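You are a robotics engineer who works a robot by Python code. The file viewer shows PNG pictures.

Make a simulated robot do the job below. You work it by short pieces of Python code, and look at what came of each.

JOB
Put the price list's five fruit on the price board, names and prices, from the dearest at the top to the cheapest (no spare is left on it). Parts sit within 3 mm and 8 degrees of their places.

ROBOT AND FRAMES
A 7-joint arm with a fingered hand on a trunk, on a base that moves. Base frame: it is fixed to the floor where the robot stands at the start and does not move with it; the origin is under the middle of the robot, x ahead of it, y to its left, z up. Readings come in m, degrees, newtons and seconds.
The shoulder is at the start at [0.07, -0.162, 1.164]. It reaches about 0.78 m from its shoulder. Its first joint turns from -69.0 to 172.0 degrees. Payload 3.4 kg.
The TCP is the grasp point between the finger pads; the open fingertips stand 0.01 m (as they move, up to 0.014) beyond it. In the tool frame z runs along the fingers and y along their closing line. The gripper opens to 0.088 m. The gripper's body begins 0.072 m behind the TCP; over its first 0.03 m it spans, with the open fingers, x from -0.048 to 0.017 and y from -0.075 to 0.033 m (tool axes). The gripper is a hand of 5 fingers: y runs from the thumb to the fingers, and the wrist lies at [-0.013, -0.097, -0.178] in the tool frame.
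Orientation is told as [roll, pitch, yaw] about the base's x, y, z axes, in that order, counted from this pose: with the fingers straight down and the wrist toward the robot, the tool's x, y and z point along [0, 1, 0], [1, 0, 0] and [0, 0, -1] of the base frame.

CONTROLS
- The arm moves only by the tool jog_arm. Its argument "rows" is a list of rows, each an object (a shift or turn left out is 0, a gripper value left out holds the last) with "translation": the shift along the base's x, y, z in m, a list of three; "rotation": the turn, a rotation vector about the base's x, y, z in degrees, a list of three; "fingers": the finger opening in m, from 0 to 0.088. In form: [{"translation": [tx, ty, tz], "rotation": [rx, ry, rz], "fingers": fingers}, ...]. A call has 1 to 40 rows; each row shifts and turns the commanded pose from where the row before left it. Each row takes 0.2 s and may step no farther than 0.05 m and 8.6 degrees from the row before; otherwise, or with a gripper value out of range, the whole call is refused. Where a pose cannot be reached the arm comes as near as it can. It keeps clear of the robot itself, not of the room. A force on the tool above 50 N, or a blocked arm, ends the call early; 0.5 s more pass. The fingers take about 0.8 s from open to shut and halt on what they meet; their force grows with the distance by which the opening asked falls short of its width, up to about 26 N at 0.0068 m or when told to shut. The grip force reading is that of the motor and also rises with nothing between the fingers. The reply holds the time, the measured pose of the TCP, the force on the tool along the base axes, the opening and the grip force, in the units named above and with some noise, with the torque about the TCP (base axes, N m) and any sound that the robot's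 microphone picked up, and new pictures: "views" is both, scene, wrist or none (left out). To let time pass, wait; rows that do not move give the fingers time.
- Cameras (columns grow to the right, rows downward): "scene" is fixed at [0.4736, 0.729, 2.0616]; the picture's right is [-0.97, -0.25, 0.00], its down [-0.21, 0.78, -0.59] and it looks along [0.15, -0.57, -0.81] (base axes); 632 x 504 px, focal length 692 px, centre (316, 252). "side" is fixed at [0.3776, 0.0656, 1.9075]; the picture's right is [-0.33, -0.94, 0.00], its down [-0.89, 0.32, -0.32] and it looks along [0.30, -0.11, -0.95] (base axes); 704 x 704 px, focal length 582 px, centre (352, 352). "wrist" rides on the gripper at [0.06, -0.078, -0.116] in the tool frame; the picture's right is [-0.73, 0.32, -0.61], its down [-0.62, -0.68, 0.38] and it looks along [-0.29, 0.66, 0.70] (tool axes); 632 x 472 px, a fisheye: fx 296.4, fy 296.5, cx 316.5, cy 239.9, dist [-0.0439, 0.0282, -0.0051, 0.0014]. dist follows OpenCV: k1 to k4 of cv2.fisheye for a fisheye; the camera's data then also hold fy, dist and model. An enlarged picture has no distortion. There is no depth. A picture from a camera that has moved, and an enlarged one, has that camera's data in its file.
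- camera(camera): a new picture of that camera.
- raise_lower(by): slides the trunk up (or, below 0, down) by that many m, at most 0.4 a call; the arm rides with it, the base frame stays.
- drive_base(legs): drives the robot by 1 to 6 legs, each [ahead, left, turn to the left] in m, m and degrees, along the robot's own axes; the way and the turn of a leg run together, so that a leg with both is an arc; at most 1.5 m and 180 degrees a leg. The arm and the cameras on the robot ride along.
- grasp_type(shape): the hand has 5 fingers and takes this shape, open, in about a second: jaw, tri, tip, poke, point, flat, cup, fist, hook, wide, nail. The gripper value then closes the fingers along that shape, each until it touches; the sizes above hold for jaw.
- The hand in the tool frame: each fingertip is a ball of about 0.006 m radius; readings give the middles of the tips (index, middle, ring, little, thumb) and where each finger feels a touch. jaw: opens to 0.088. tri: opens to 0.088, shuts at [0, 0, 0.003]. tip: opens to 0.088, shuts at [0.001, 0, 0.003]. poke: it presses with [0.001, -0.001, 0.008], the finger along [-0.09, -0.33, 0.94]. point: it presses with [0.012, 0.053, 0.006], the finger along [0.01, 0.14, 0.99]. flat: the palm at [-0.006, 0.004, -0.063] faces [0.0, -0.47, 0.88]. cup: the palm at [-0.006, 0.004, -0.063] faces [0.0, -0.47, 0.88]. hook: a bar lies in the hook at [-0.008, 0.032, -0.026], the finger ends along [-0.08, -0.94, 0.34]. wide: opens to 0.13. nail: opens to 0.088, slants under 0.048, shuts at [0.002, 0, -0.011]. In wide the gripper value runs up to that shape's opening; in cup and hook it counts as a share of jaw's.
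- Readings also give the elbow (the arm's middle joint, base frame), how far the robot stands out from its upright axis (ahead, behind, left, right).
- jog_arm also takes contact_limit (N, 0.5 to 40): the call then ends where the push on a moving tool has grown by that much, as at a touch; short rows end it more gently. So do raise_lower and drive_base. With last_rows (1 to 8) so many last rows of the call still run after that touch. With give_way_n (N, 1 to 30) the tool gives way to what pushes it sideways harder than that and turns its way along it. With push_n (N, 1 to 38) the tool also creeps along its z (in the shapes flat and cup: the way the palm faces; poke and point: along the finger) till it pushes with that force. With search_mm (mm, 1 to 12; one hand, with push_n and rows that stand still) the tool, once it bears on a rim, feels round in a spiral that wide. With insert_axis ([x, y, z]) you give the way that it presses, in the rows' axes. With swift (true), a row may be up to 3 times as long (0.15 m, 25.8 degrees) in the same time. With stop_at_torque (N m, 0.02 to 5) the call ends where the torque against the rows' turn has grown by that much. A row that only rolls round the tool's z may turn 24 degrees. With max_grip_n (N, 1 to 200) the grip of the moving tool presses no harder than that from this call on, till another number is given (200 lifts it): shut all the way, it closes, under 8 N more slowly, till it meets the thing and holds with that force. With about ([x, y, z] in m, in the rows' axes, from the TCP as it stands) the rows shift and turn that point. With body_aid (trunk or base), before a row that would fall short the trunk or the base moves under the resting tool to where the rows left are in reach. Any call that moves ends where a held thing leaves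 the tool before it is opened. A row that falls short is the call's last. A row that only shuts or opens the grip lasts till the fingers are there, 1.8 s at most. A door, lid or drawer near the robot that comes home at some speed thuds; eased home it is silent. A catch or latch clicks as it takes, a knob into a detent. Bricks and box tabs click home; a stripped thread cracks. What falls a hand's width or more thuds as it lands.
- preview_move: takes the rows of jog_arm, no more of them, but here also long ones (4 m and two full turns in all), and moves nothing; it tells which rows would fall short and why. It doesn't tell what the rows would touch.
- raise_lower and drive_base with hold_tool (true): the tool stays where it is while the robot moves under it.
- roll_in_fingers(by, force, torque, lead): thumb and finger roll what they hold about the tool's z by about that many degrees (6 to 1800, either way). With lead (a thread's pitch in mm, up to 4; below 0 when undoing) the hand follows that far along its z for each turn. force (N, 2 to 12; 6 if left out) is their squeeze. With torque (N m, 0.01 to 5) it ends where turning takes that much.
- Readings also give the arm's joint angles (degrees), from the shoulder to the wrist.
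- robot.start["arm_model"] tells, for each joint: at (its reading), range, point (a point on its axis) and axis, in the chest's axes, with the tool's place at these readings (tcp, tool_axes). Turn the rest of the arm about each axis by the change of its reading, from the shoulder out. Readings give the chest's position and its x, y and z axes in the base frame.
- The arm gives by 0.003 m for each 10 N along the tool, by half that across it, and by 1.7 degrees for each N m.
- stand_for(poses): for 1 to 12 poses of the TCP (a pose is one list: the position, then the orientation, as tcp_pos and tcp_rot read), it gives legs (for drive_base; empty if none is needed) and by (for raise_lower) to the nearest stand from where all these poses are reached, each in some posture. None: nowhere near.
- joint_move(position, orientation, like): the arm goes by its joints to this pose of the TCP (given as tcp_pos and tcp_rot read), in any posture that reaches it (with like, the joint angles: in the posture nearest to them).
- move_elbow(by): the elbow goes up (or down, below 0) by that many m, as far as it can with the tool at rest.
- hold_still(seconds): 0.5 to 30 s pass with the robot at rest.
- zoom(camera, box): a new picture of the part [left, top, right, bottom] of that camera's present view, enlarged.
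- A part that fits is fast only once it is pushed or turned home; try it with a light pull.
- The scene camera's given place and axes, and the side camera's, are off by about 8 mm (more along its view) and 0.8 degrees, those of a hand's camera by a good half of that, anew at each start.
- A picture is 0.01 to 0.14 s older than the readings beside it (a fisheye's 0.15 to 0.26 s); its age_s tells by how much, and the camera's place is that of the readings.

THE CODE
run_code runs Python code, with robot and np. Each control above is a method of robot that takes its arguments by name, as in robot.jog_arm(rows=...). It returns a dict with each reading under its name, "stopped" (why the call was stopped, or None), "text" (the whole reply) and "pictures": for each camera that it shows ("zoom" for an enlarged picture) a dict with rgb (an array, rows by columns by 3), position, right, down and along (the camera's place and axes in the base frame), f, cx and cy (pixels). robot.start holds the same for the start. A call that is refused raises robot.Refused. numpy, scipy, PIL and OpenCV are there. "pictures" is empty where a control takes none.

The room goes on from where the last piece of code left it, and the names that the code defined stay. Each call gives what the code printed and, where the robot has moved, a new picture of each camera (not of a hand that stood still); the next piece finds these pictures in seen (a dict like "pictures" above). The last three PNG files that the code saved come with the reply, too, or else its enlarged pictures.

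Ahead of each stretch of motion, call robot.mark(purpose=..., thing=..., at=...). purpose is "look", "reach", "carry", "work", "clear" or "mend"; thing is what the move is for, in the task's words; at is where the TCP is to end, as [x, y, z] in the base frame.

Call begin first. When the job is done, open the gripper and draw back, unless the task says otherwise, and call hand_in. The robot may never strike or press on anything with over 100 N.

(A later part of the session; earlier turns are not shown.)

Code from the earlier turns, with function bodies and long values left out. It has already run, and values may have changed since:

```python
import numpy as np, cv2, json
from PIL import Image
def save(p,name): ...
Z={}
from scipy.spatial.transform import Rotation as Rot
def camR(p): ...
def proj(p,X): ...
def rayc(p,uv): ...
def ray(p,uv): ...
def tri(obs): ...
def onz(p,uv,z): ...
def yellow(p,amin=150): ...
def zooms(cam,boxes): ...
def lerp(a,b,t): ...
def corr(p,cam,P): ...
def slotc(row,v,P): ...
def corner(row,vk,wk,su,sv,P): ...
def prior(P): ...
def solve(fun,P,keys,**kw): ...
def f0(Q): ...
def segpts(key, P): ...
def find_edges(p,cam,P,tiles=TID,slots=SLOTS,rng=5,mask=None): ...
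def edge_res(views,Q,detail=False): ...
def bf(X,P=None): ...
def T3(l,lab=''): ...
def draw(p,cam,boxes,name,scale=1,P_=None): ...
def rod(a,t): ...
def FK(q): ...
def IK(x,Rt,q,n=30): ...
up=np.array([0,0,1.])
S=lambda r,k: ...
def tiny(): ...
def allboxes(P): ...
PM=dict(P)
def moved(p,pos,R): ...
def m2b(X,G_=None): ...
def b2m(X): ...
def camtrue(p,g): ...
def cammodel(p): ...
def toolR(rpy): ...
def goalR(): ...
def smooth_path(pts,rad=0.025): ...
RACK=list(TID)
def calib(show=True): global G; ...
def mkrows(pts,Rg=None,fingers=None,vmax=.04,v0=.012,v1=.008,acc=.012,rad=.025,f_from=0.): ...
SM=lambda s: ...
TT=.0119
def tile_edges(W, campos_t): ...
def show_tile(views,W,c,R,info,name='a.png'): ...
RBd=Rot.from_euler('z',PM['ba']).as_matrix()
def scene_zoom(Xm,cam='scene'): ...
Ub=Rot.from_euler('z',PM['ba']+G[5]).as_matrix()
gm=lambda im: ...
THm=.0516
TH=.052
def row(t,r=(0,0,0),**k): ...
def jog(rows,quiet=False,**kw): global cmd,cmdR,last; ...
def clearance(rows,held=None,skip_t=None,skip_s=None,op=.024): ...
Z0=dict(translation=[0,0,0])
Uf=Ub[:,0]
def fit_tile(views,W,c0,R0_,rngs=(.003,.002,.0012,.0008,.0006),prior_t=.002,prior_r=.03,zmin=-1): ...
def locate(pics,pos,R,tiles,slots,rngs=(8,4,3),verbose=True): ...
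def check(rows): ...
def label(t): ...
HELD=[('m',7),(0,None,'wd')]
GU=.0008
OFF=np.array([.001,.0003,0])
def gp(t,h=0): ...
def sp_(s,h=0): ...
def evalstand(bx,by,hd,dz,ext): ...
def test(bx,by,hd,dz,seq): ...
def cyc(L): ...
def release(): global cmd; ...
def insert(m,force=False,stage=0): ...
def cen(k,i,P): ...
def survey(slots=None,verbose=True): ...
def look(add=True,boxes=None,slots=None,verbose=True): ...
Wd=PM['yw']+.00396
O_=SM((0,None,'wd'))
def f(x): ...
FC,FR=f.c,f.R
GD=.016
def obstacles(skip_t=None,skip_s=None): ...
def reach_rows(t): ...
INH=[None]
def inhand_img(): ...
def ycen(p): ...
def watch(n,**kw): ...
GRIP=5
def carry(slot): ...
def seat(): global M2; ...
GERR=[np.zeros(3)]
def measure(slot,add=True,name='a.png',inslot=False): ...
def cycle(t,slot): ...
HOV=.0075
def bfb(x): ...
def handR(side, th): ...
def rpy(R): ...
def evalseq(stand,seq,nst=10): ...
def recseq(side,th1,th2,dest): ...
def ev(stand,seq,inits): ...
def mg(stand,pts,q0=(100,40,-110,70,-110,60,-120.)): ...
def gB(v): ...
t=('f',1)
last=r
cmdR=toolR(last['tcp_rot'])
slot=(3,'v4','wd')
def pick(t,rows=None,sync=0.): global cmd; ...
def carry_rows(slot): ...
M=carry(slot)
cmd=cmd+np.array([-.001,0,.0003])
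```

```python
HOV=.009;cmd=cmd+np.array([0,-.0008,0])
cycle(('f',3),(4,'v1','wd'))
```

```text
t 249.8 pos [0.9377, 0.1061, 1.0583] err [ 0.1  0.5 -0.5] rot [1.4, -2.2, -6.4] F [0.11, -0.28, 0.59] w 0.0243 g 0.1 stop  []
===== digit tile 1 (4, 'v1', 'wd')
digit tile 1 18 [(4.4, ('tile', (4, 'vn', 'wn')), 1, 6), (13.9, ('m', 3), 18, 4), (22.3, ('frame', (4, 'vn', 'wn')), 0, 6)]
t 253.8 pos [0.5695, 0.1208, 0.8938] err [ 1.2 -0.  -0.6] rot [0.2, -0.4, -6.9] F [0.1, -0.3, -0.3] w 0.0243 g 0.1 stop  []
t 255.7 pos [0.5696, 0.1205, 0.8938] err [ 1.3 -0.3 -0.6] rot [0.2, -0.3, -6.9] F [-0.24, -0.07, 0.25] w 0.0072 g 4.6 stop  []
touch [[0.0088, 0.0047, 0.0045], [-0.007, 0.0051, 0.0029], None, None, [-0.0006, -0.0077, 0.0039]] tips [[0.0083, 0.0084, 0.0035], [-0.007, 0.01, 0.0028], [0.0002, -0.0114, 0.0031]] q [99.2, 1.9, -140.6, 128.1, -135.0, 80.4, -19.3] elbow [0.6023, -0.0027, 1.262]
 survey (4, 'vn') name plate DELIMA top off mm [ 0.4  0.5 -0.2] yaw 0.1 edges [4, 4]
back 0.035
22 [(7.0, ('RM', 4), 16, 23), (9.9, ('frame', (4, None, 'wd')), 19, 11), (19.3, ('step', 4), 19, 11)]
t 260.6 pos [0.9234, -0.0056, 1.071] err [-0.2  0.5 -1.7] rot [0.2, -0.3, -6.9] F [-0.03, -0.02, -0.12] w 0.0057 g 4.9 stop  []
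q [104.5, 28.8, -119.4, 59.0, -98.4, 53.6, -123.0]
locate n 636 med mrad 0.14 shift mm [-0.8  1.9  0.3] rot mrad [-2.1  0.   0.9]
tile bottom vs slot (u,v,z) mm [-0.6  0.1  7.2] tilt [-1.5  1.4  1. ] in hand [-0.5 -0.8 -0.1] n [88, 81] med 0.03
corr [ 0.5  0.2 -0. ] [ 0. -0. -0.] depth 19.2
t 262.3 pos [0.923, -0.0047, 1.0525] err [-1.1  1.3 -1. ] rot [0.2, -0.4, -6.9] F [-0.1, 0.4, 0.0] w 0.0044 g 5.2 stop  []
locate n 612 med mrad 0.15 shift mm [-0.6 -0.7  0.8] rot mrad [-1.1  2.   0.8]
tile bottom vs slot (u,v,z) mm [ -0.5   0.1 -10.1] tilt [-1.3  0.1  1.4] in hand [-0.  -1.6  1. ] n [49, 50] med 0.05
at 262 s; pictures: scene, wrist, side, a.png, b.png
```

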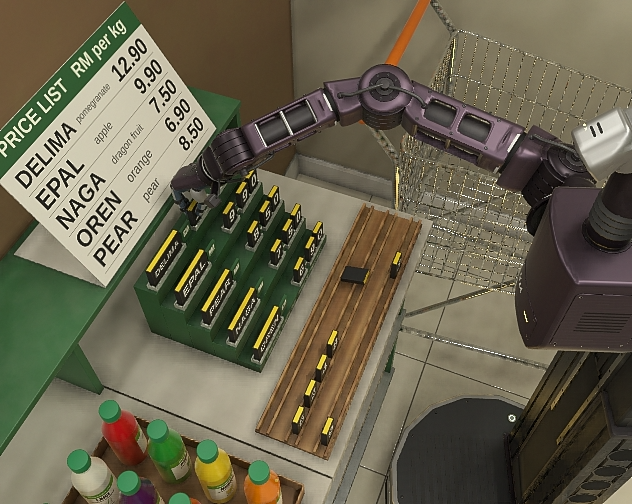

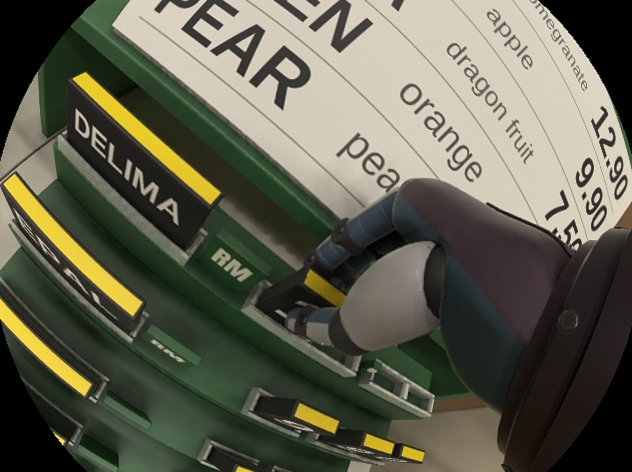

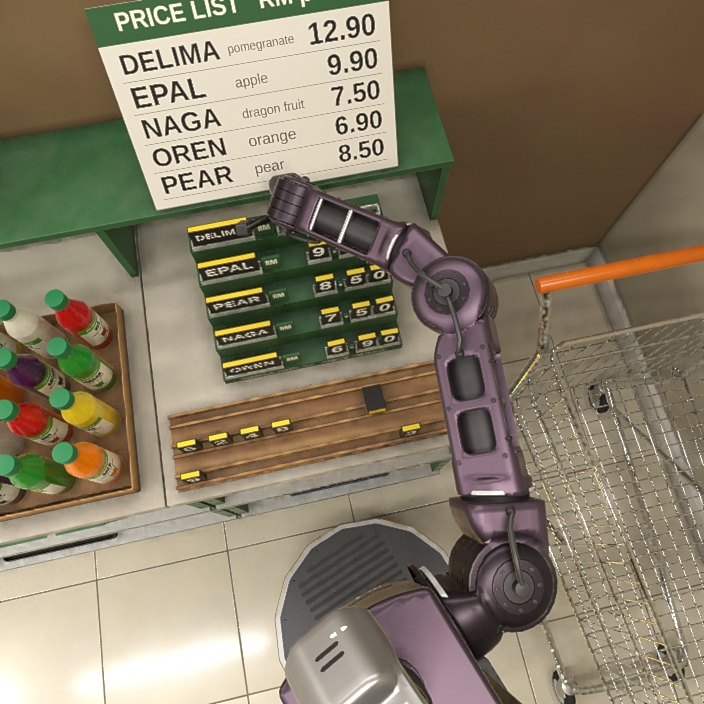

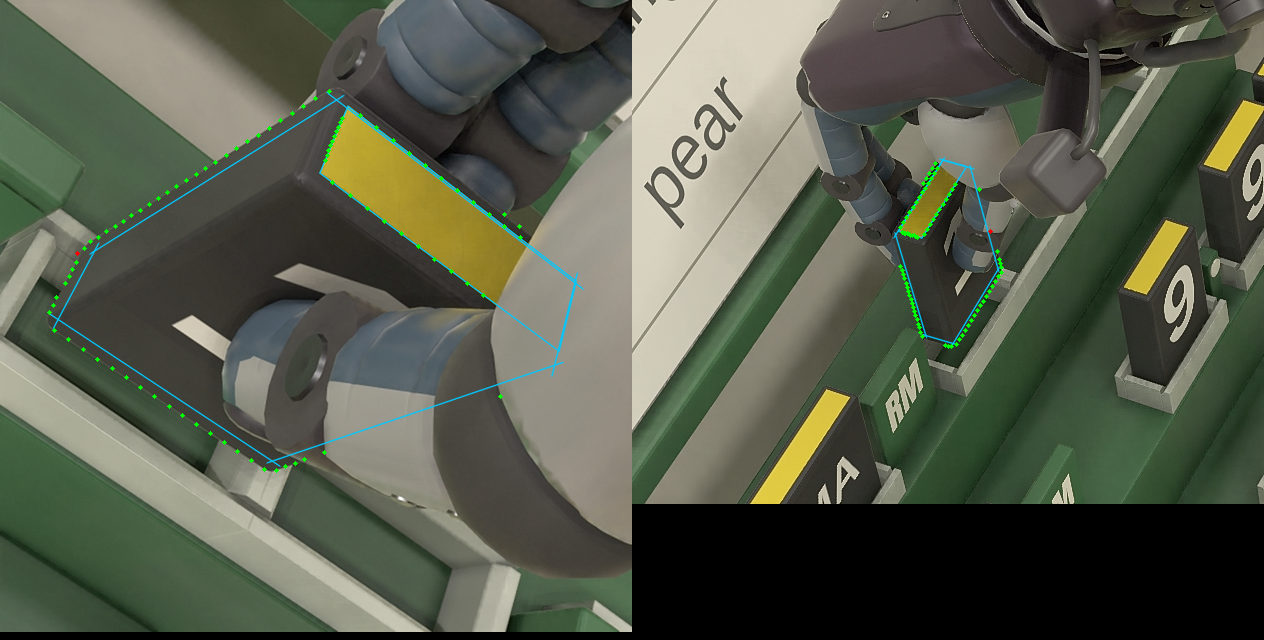

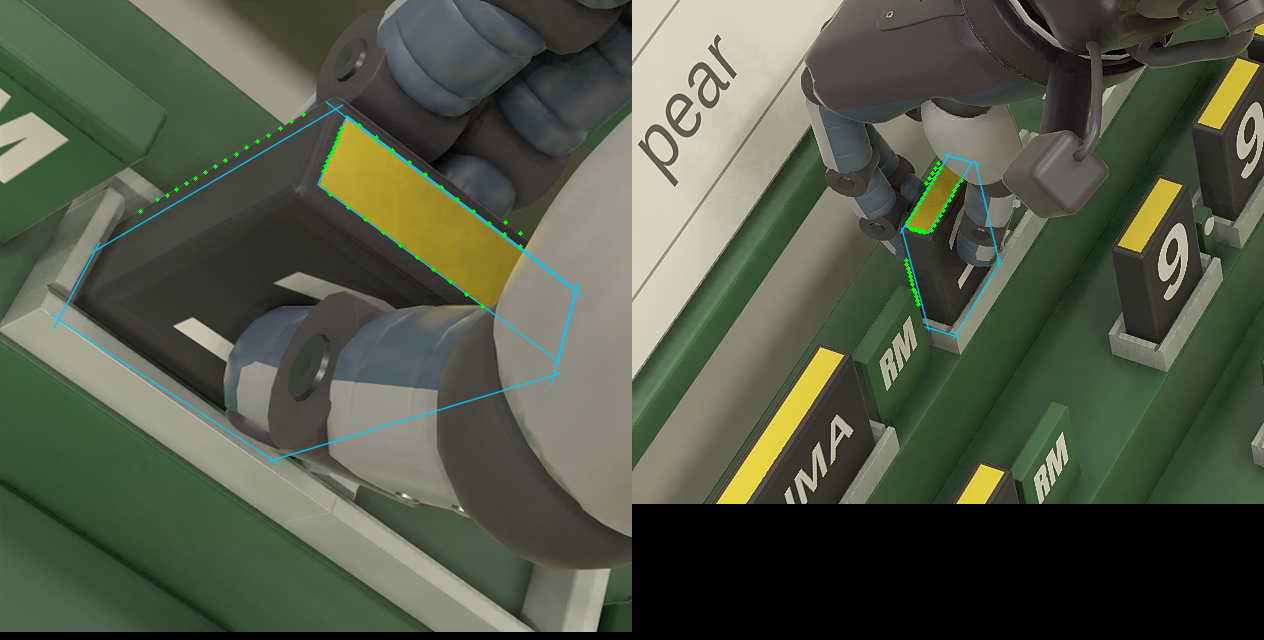

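```python
cycle(('m',1),(4,None,'wd'))
```

```text
t 263.6 pos [0.923, -0.0044, 1.0523] err [-1.1  1.6 -1.2] rot [0.2, -0.3, -6.9] F [-0.1, 0.03, 0.36] w 0.0254 g 0.1 stop  []
===== digit tile 2 (4, None, 'wd')
digit tile 2 18 [(4.3, ('tile', (4, 'v1', 'wd')), 1, 6), (16.5, ('RM', 4), 0, 0), (17.1, ('frame', (4, 'v1', 'wd')), 0, 6)]
t 268.2 pos [0.6369, 0.2256, 0.8942] err [ 0.5  2.3 -0.2] rot [0.0, 0.0, -7.0] F [0.2, -0.4, 0.9] w 0.0253 g 0.1 stop  []
t 269.8 pos [0.6371, 0.2253, 0.8943] err [ 0.7  2.  -0.1] rot [0.0, 0.0, -7.0] F [-0.09, 0.1, 0.21] w 0.008 g 5.1 stop  []
touch [[0.0069, 0.0055, 0.0038], [-0.0074, 0.0066, 0.0043], None, None, [0.0007, -0.0057, 0.002]] tips [[0.0063, 0.01, 0.0037], [-0.0062, 0.0104, 0.0039], [-0.0004, -0.011, 0.0016]] q [92.6, -1.5, -126.4, 100.2, -126.1, 77.4, -44.7] elbow [0.5993, 0.0225, 1.2267]
 survey (4, 'v1') digit tile 1 top off mm [-0.   0.2 -0.2] yaw 1.7 edges [4, 4]
back 0.035
23 [(6.3, ('tile', (4, 'v1', 'wd')), 16, 23), (9.6, ('frame', (4, 'v1', 'wd')), 20, 23), (17.4, ('m', 2), 0, 10)]
t 275.3 pos [0.9173, -0.0463, 1.0701] err [-1.1  1.5 -2.6] rot [0.0, 0.0, -7.0] F [-0.32, 0.08, -0.1] w 0.0076 g 4.6 stop  []
q [105.8, 35.0, -119.6, 63.1, -99.3, 53.0, -125.2]
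locate n 739 med mrad 0.15 shift mm [0.1 1.4 0.8] rot mrad [ 0.6 -0.5  1.3]
tile bottom vs slot (u,v,z) mm [-0.4 -0.5  7.2] tilt [-1.  2. -1.] in hand [ 0.9 -2.2  0.9] n [77, 71] med 0.04
corr0 [-1.5  1.2 -0. ] [ 0. -2.  0.]
t 276.3 pos [0.9164, -0.0465, 1.0672] err [-0.7 -0.1 -0.4] rot [0.0, -1.9, -7.0] F [-0.44, 0.22, -0.86] w 0.0078 g 5.1 stop  []
locate n 733 med mrad 0.16 shift mm [ 1.1 -0.1  1.3] rot mrad [-0.5 -1.2 -0.5]
tile bottom vs slot (u,v,z) mm [0.1 1.3 3.2] tilt [ 0.4 -0.6 -0.5] in hand [ 1.1 -0.1 -0.3] n [75, 69] med 0.06
corr [-0.3 -1.3  0. ] [-0.  0.  0.] depth 14.6
t 277.9 pos [0.9159, -0.0466, 1.0523] err [-0.8  1.1 -0.7] rot [0.0, -1.9, -7.0] F [0.4, 0.3, 0.7] w 0.0078 g 5.3 stop  []
locate n 657 med mrad 0.17 shift mm [-0.3  0.5  1.4] rot mrad [-0.6 -0.6 -0.4]
tile bottom vs slot (u,v,z) mm [ -0.3   0.2 -10.3] tilt [ 0.2 -0.6 -0.4] in hand [ 1.1 -1.   1. ] n [46, 30] med 0.04
at 278 s; pictures: scene, wrist, side, a.png, b.png
```

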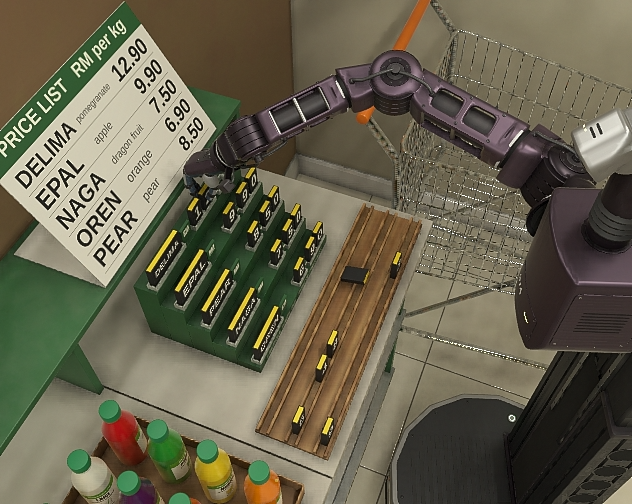

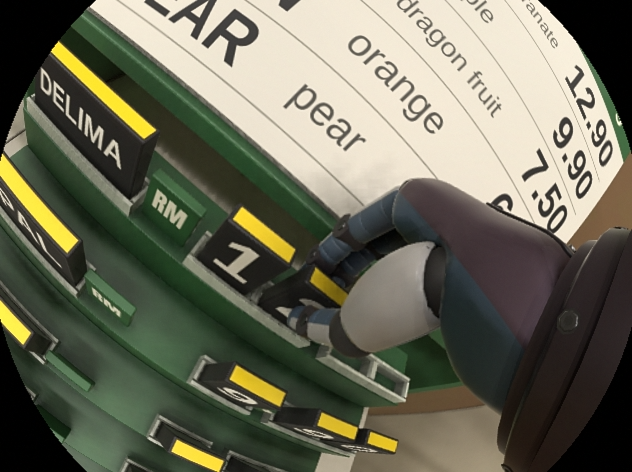

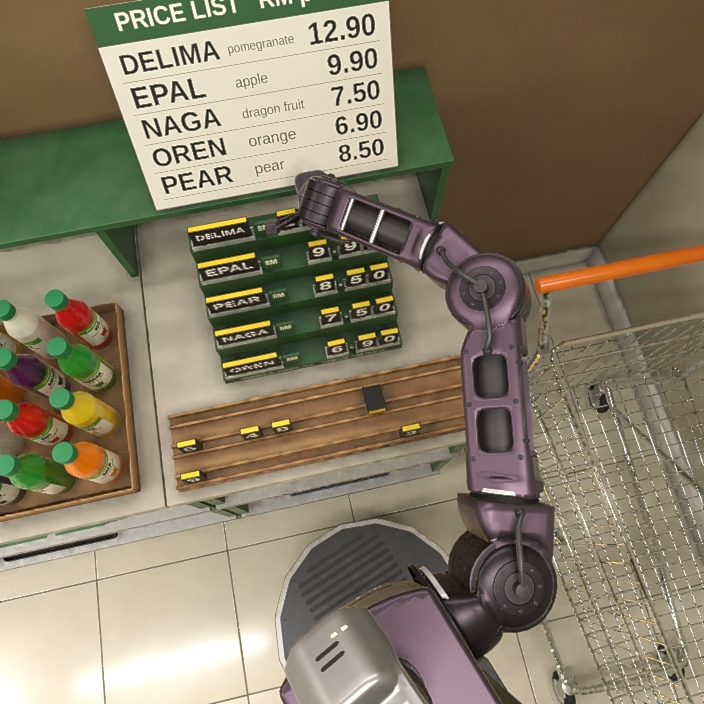

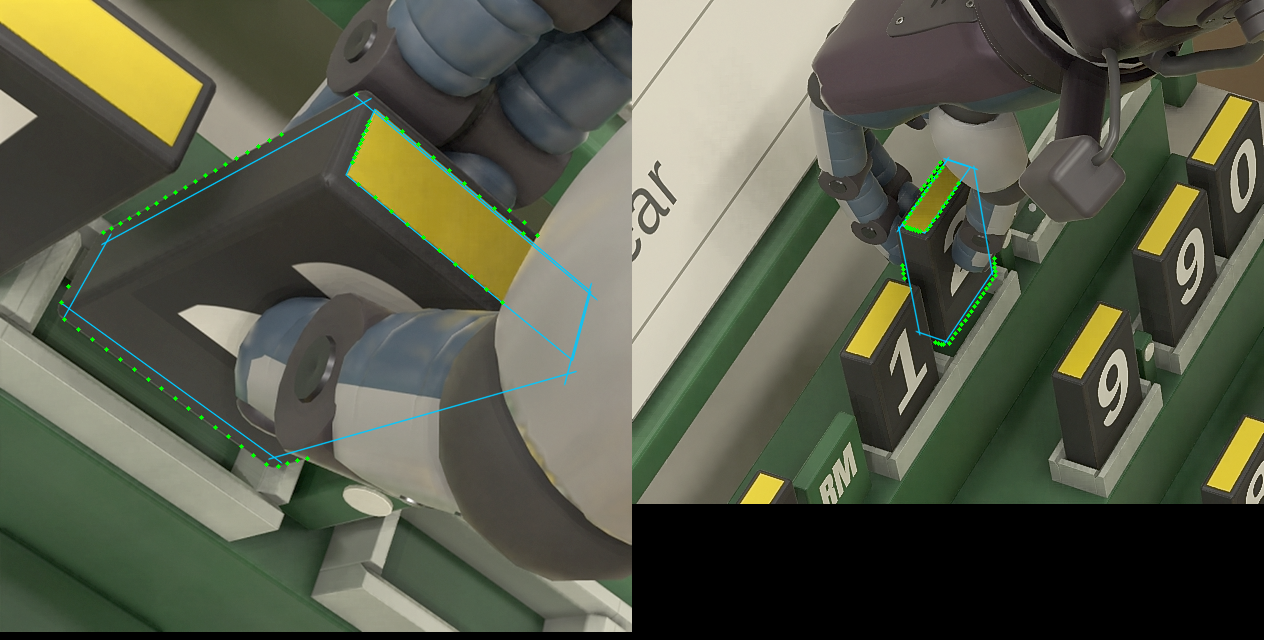

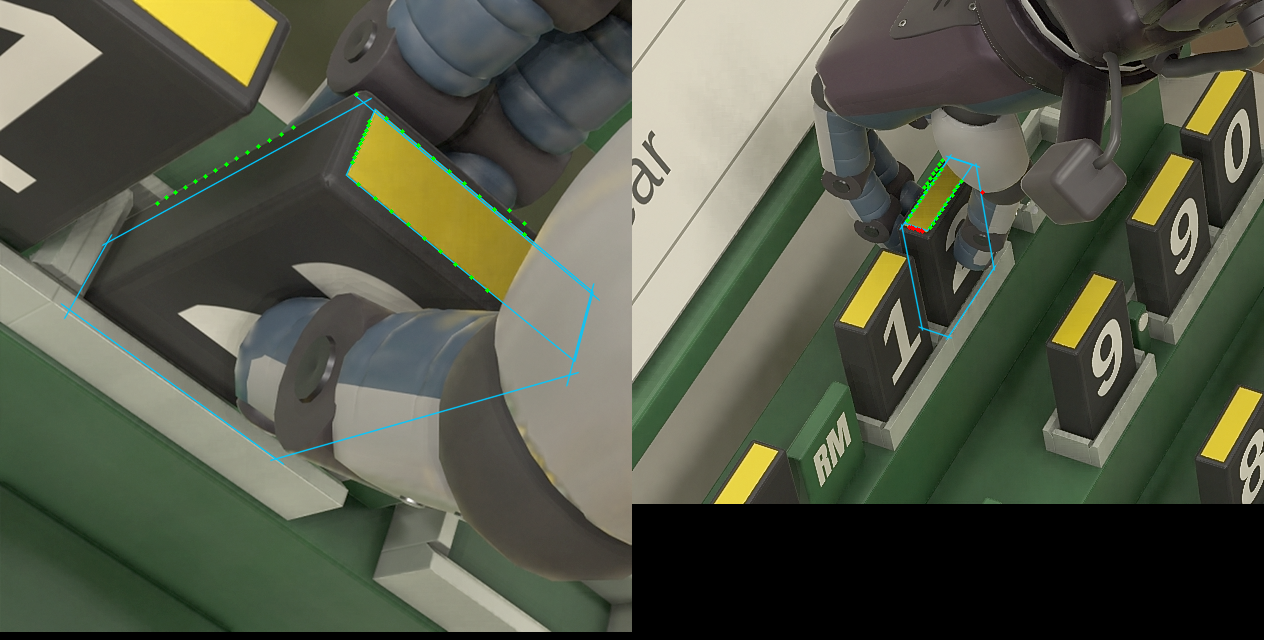

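```python
Xb,e=tri([(corr(Z['s0'],'side',PM),(65,453)),(corr(Z['c0'],'scene',PM),(258,470))]);Xb=m2b(Xb)
camp=gp(('f',0))+goalR()@[.06,-.078,-.116];print(Xb,e,camp,np.linalg.norm((Xb-camp)[:2]))
assert np.linalg.norm((Xb-camp)[:2])>.08
cmd=cmd+np.array([0,.0006,0])
cycle(('f',0),(4,'v3','wd'))
```

```text
[0.65765823 0.42723584 1.03306794] [np.float64(0.0015012729284231304), np.float64(0.001501272928422907)] [0.51775014 0.35389784 1.01045226] 0.15796434911393478
t 279.5 pos [0.9158, -0.0467, 1.052] err [-0.9  0.4 -1. ] rot [0.0, -1.8, -7.0] F [0.13, 0.17, 0.28] w 0.0235 g 0.0 stop  []
===== digit tile 9 (4, 'v3', 'wd')
digit tile 9 20 [(5.0, ('tile', (4, None, 'wd')), 0, 0), (13.2, ('tile', (4, 'v1', 'wd')), 1, 0), (13.9, ('m', 0), 20, 4)]
t 284.5 pos [0.5889, 0.2838, 0.893] err [ 0.3 -0.9 -1.5] rot [0.1, -0.1, -7.2] F [-0.4, 0.1, 0.4] w 0.0235 g 0.1 stop  []
t 286.1 pos [0.5889, 0.2838, 0.893] err [ 0.3 -0.9 -1.5] rot [0.1, -0.1, -7.2] F [0.05, -0.02, 0.09] w 0.0084 g 5.3 stop  []
touch [[0.0066, 0.0054, 0.0026], [-0.0065, 0.0053, 0.0034], None, None, [-0.0005, -0.0063, 0.0027]] tips [[0.0077, 0.0101, 0.0034], [-0.007, 0.0106, 0.0037], [0.0002, -0.0105, 0.0018]] q [91.8, -14.2, -125.2, 93.5, -119.9, 80.0, -41.3] elbow [0.5709, 0.0842, 1.2248]
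 survey (4, None) digit tile 2 top off mm [-0.4  0.3 -0.1] yaw -0.3 edges [4, 4]
back 0.035
25 [(9.9, ('frame', (4, 'v4', 'wd')), 22, 11), (19.3, ('step', 4), 22, 11), (19.7, ('frame', (4, None, 'wd')), 22, 23)]
t 292.0 pos [0.91, -0.1046, 1.0729] err [-1.5 -1.2  0.2] rot [-0.1, -0.2, -7.2] F [0.33, 0.14, -0.12] w 0.0077 g 4.9 stop  []
q [108.3, 42.4, -122.1, 66.4, -98.1, 50.8, -129.6]
locate n 680 med mrad 0.18 shift mm [0.5 0.3 1.1] rot mrad [-1.4  1.3 -0.1]
tile bottom vs slot (u,v,z) mm [-0.3  0.5  9.8] tilt [-0.7  2.2 -0.4] in hand [1.  1.6 0.6] n [87, 95] med 0.04
corr0 [-1.8 -1.2 -0. ] [ 0.  -2.2  0. ]
t 293.1 pos [0.9095, -0.1068, 1.0649] err [-0.1 -2.4 -0.2] rot [0.0, -2.2, -7.0] F [0.03, -0.06, -0.15] w 0.0061 g 5.2 stop  []
locate n 655 med mrad 0.18 shift mm [0.2 0.2 0.2] rot mrad [ 0.2 -1.5 -0.5]
tile bottom vs slot (u,v,z) mm [-0.1 -2.   2.3] tilt [-0.4  1.   0.2] in hand [0.2 1.3 1.1] n [82, 100] med 0.14
Traceback (most recent call last):
  File "code74", line 6, in <module>
    cycle(('f',0),(4,'v3','wd'))
    ~~~~~^^^^^^^^^^^^^^^^^^^^^^^
  File "code60", line 29, in cycle
    globals()['M2']=insert(m)
                    ~~~~~~^^^
  File "code45", line 17, in insert
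    return insert(measure(slot,add=False,name='a.png'),force,1)
  File "code45", line 10, in insert
    assert force or (sum(info['n'])>90 and min(info['n'])>25 and info['med']<.13 and np.abs(d[:2]).max()<.005 and np.abs(rv).max()<5),'check fit'
           ^^^^^^^^^^^^^^^^^^^^^^^^^^^^^^^^^^^^^^^^^^^^^^^^^^^^^^^^^^^^^^^^^^^^^^^^^^^^^^^^^^^^^^^^^^^^^^^^^^^^^^^^^^^^^^^^^^^^^^^^^^
AssertionError: check fit
at 293 s; pictures: scene, wrist, side, a.png
```

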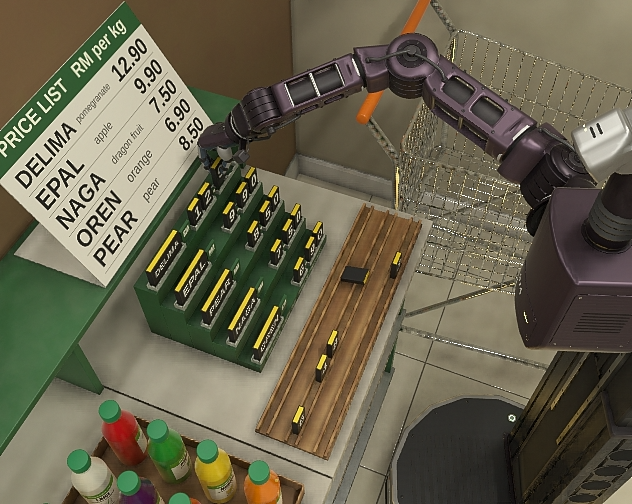

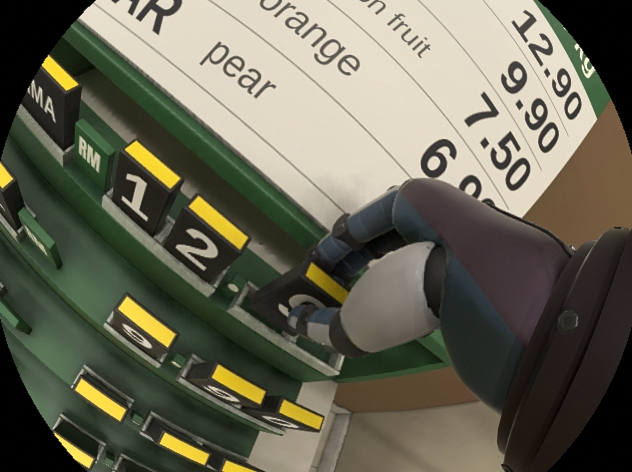

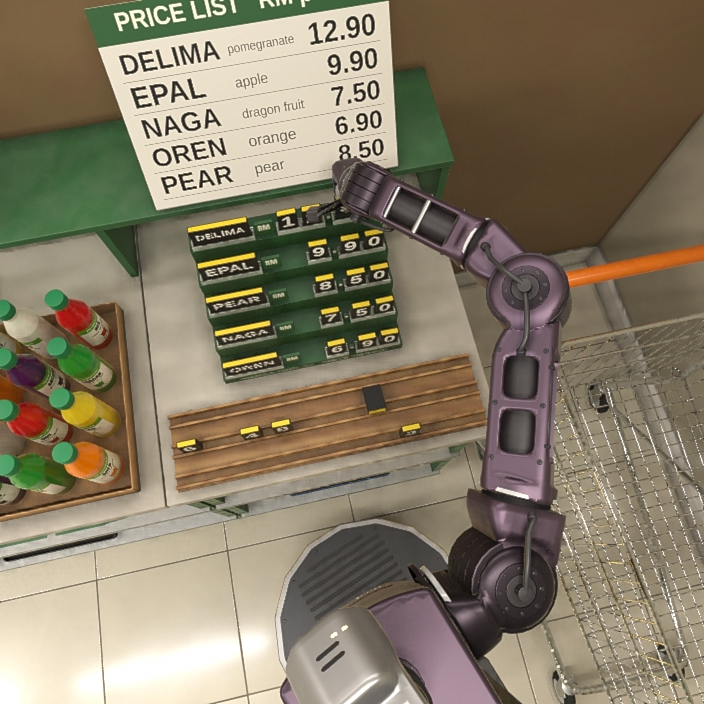

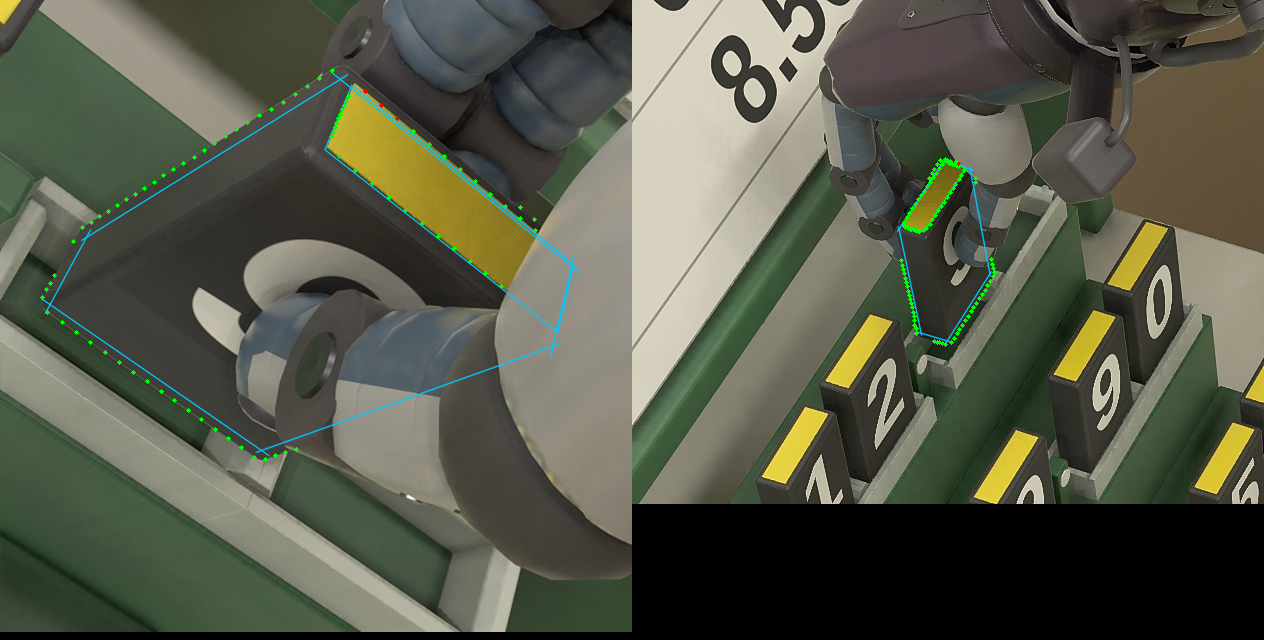

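```python
M2=insert(measure((4,'v3','wd'),add=False),True,1)
```

```text
locate n 653 med mrad 0.18 shift mm [0.2 0.2 0.2] rot mrad [ 0.2 -1.5 -0.5]
tile bottom vs slot (u,v,z) mm [-0.1 -2.1  2.3] tilt [-0.5  1.   0.3] in hand [0.2 1.2 1.1] n [79, 100] med 0.15
corr [ 0.1  1.5 -0. ] [ 0. -0. -0.] depth 13.6
t 294.6 pos [0.9084, -0.1042, 1.0512] err [-1.5 -1.3 -0.3] rot [0.0, -2.2, -7.0] F [0.5, -1.0, 0.9] w 0.006 g 5.1 stop  []
locate n 637 med mrad 0.19 shift mm [1.7 1.  0.9] rot mrad [-1.5  0.9  0.8]
tile bottom vs slot (u,v,z) mm [-1.7  0.9 -9.2] tilt [-1.1 -0.2 -0.5] in hand [-0.   1.8  3.1] n [52, 65] med 0.1
at 295 s; pictures: scene, wrist, side, a.png, b.png
```

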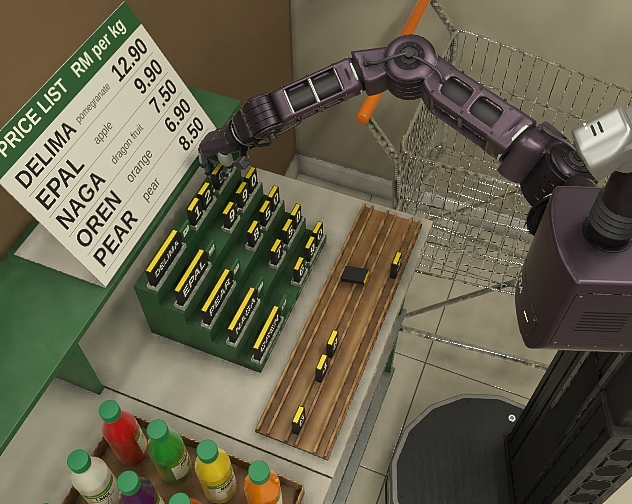

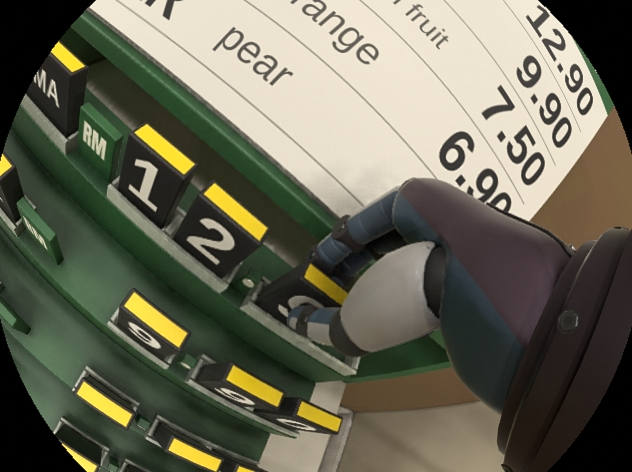

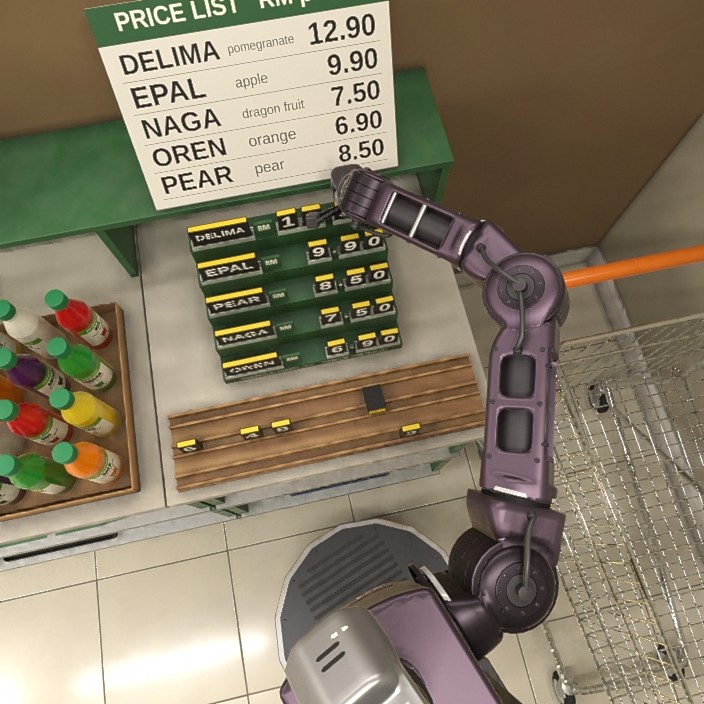

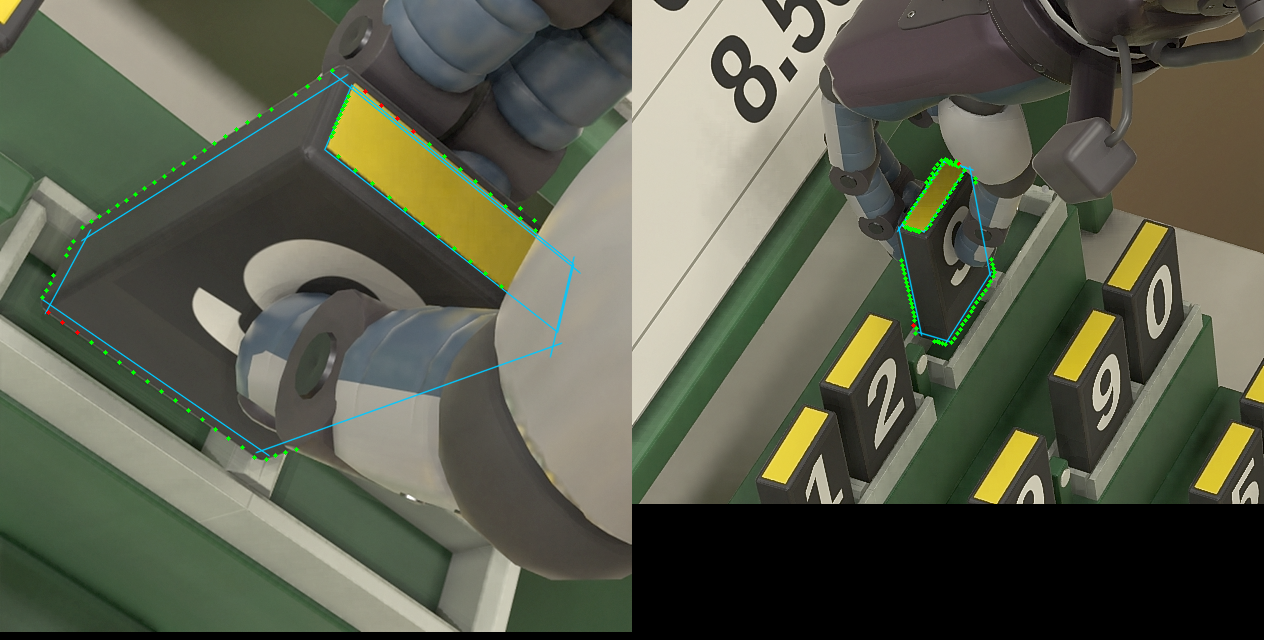

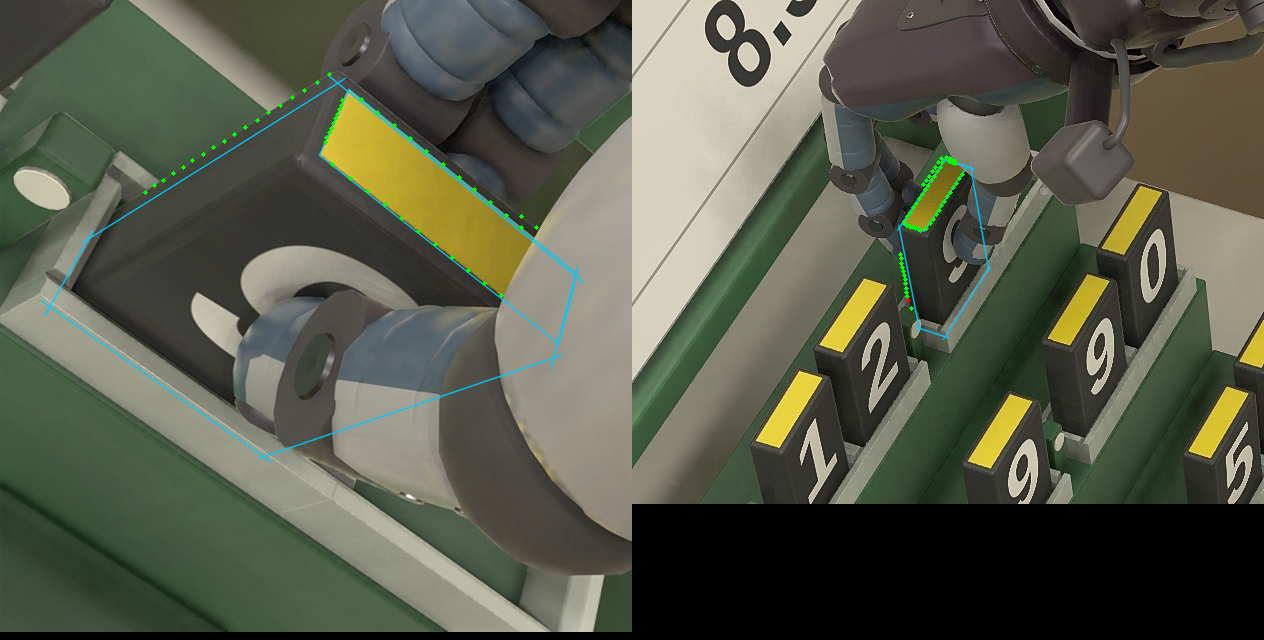

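```python
from scipy.spatial.transform import Slerp
def posrows(way,step=.03,ang=7.,x0=None,R0_=None):
    x=cmd.copy() if x0 is None else x0;R=cmdR if R0_ is None else R0_;rows=[]
    for X,Rn in way:
        rv=np.degrees(Rot.from_matrix(Rn@R.T).as_rotvec());n=max(1,int(np.ceil(max(np.linalg.norm(X-x)/step,np.linalg.norm(rv)/ang))))
        rows+=[dict(translation=list(map(float,(X-x)/n)),rotation=list(map(float,rv/n)))]*n;x,R=X,Rn
    return rows
pk=bfb((-114.8,-47.2,-5.6));dest=bfb((-119.8,55,13))
for th1,th2 in((30,40),(35,38)):
  way=[(cmd+up*.055,cmdR),(cmd+up*.07-Uf*.05,cmdR),(pk+up*.12,handR(1,th1)),(pk,handR(1,th1)),(pk+up*.05,handR(1,th1)),(dest+up*.04,handR(1,-th2)),(dest,handR(1,-th2)),(dest+up*.06,handR(1,-th2)),(dest+up*.08,goalR()),(dest,goalR()),(dest+up*.07,goalR()),(sp_((4,'v4','wd'),.05),goalR())]
  rows=posrows(way,1,180);print(robot.preview_move(rows=rows)['text'])
F1=corr(zooms('side',[[340,365,410,435]])[0],'side',PM);F2=corr(zooms('scene',[[315,240,400,308]])[0],'scene',PM)
def boxes_on(q,L,sc=2):
    im=cv2.resize(gm(q['rgb']),None,fx=sc,fy=sc,interpolation=cv2.INTER_CUBIC)
    for c,R,h in L:
        C=np.array([c+R@(np.array([a,b,d])*h) for a in(1,-1) for b in(1,-1) for d in(1,-1)]);uv=((proj(q,C)*sc-.5)*16).astype(int)
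        for i in range(8):
            for j in(1,2,4):
                if i&j==0: cv2.line(im,tuple(map(int,uv[i])),tuple(map(int,uv[i|j])),(255,0,0),1,cv2.LINE_AA,4)
    return im
L=[(FC+FR@[0,0,THm/2],FR,np.array([TT/2,Wd/2,THm/2]))]+[(O_+RBd@np.array([u,45,-20.4])/1000,RBd,np.array([.002,.2765,.0045])) for u in(-119.8+9,-119.8-9,-65.3-9,-65.3+9,-174.3+9)]
Image.fromarray(boxes_on(F2,L)).save('a.png');Image.fromarray(boxes_on(scene_zoom(cen('m',0,PM)-up*.04),L)).save('b.png')
```

```text
would fall short: row 3, 4, 6, 7, 8, 9 (row 3: joint 3, 7 at its end (1 is at the shoulder); short by 0.034 m and 11.0 degrees; another posture of the arm reaches the last pose; with body_aid the robot looks for a place from which the rows are in reach)
fingertips at the last pose, as now bent (base frame): [[0.915, -0.141, 1.098], [0.913, -0.154, 1.098], [0.898, -0.167, 1.156], [0.894, -0.176, 1.16], [0.894, -0.145, 1.099]]
would fall short: row 3, 4, 5, 6, 7, 8, 9 (row 3: joint 3, 4, 7 at its end (1 is at the shoulder); short by 0.025 m and 8.0 degrees; another posture of the arm reaches the last pose; with body_aid the robot looks for a place from which the rows are in reach)
fingertips at the last pose, as now bent (base frame): [[0.915, -0.141, 1.098], [0.913, -0.154, 1.098], [0.898, -0.167, 1.156], [0.894, -0.176, 1.16], [0.894, -0.145, 1.099]]
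at 295 s; pictures: scene, wrist, side, a.png, b.png
```

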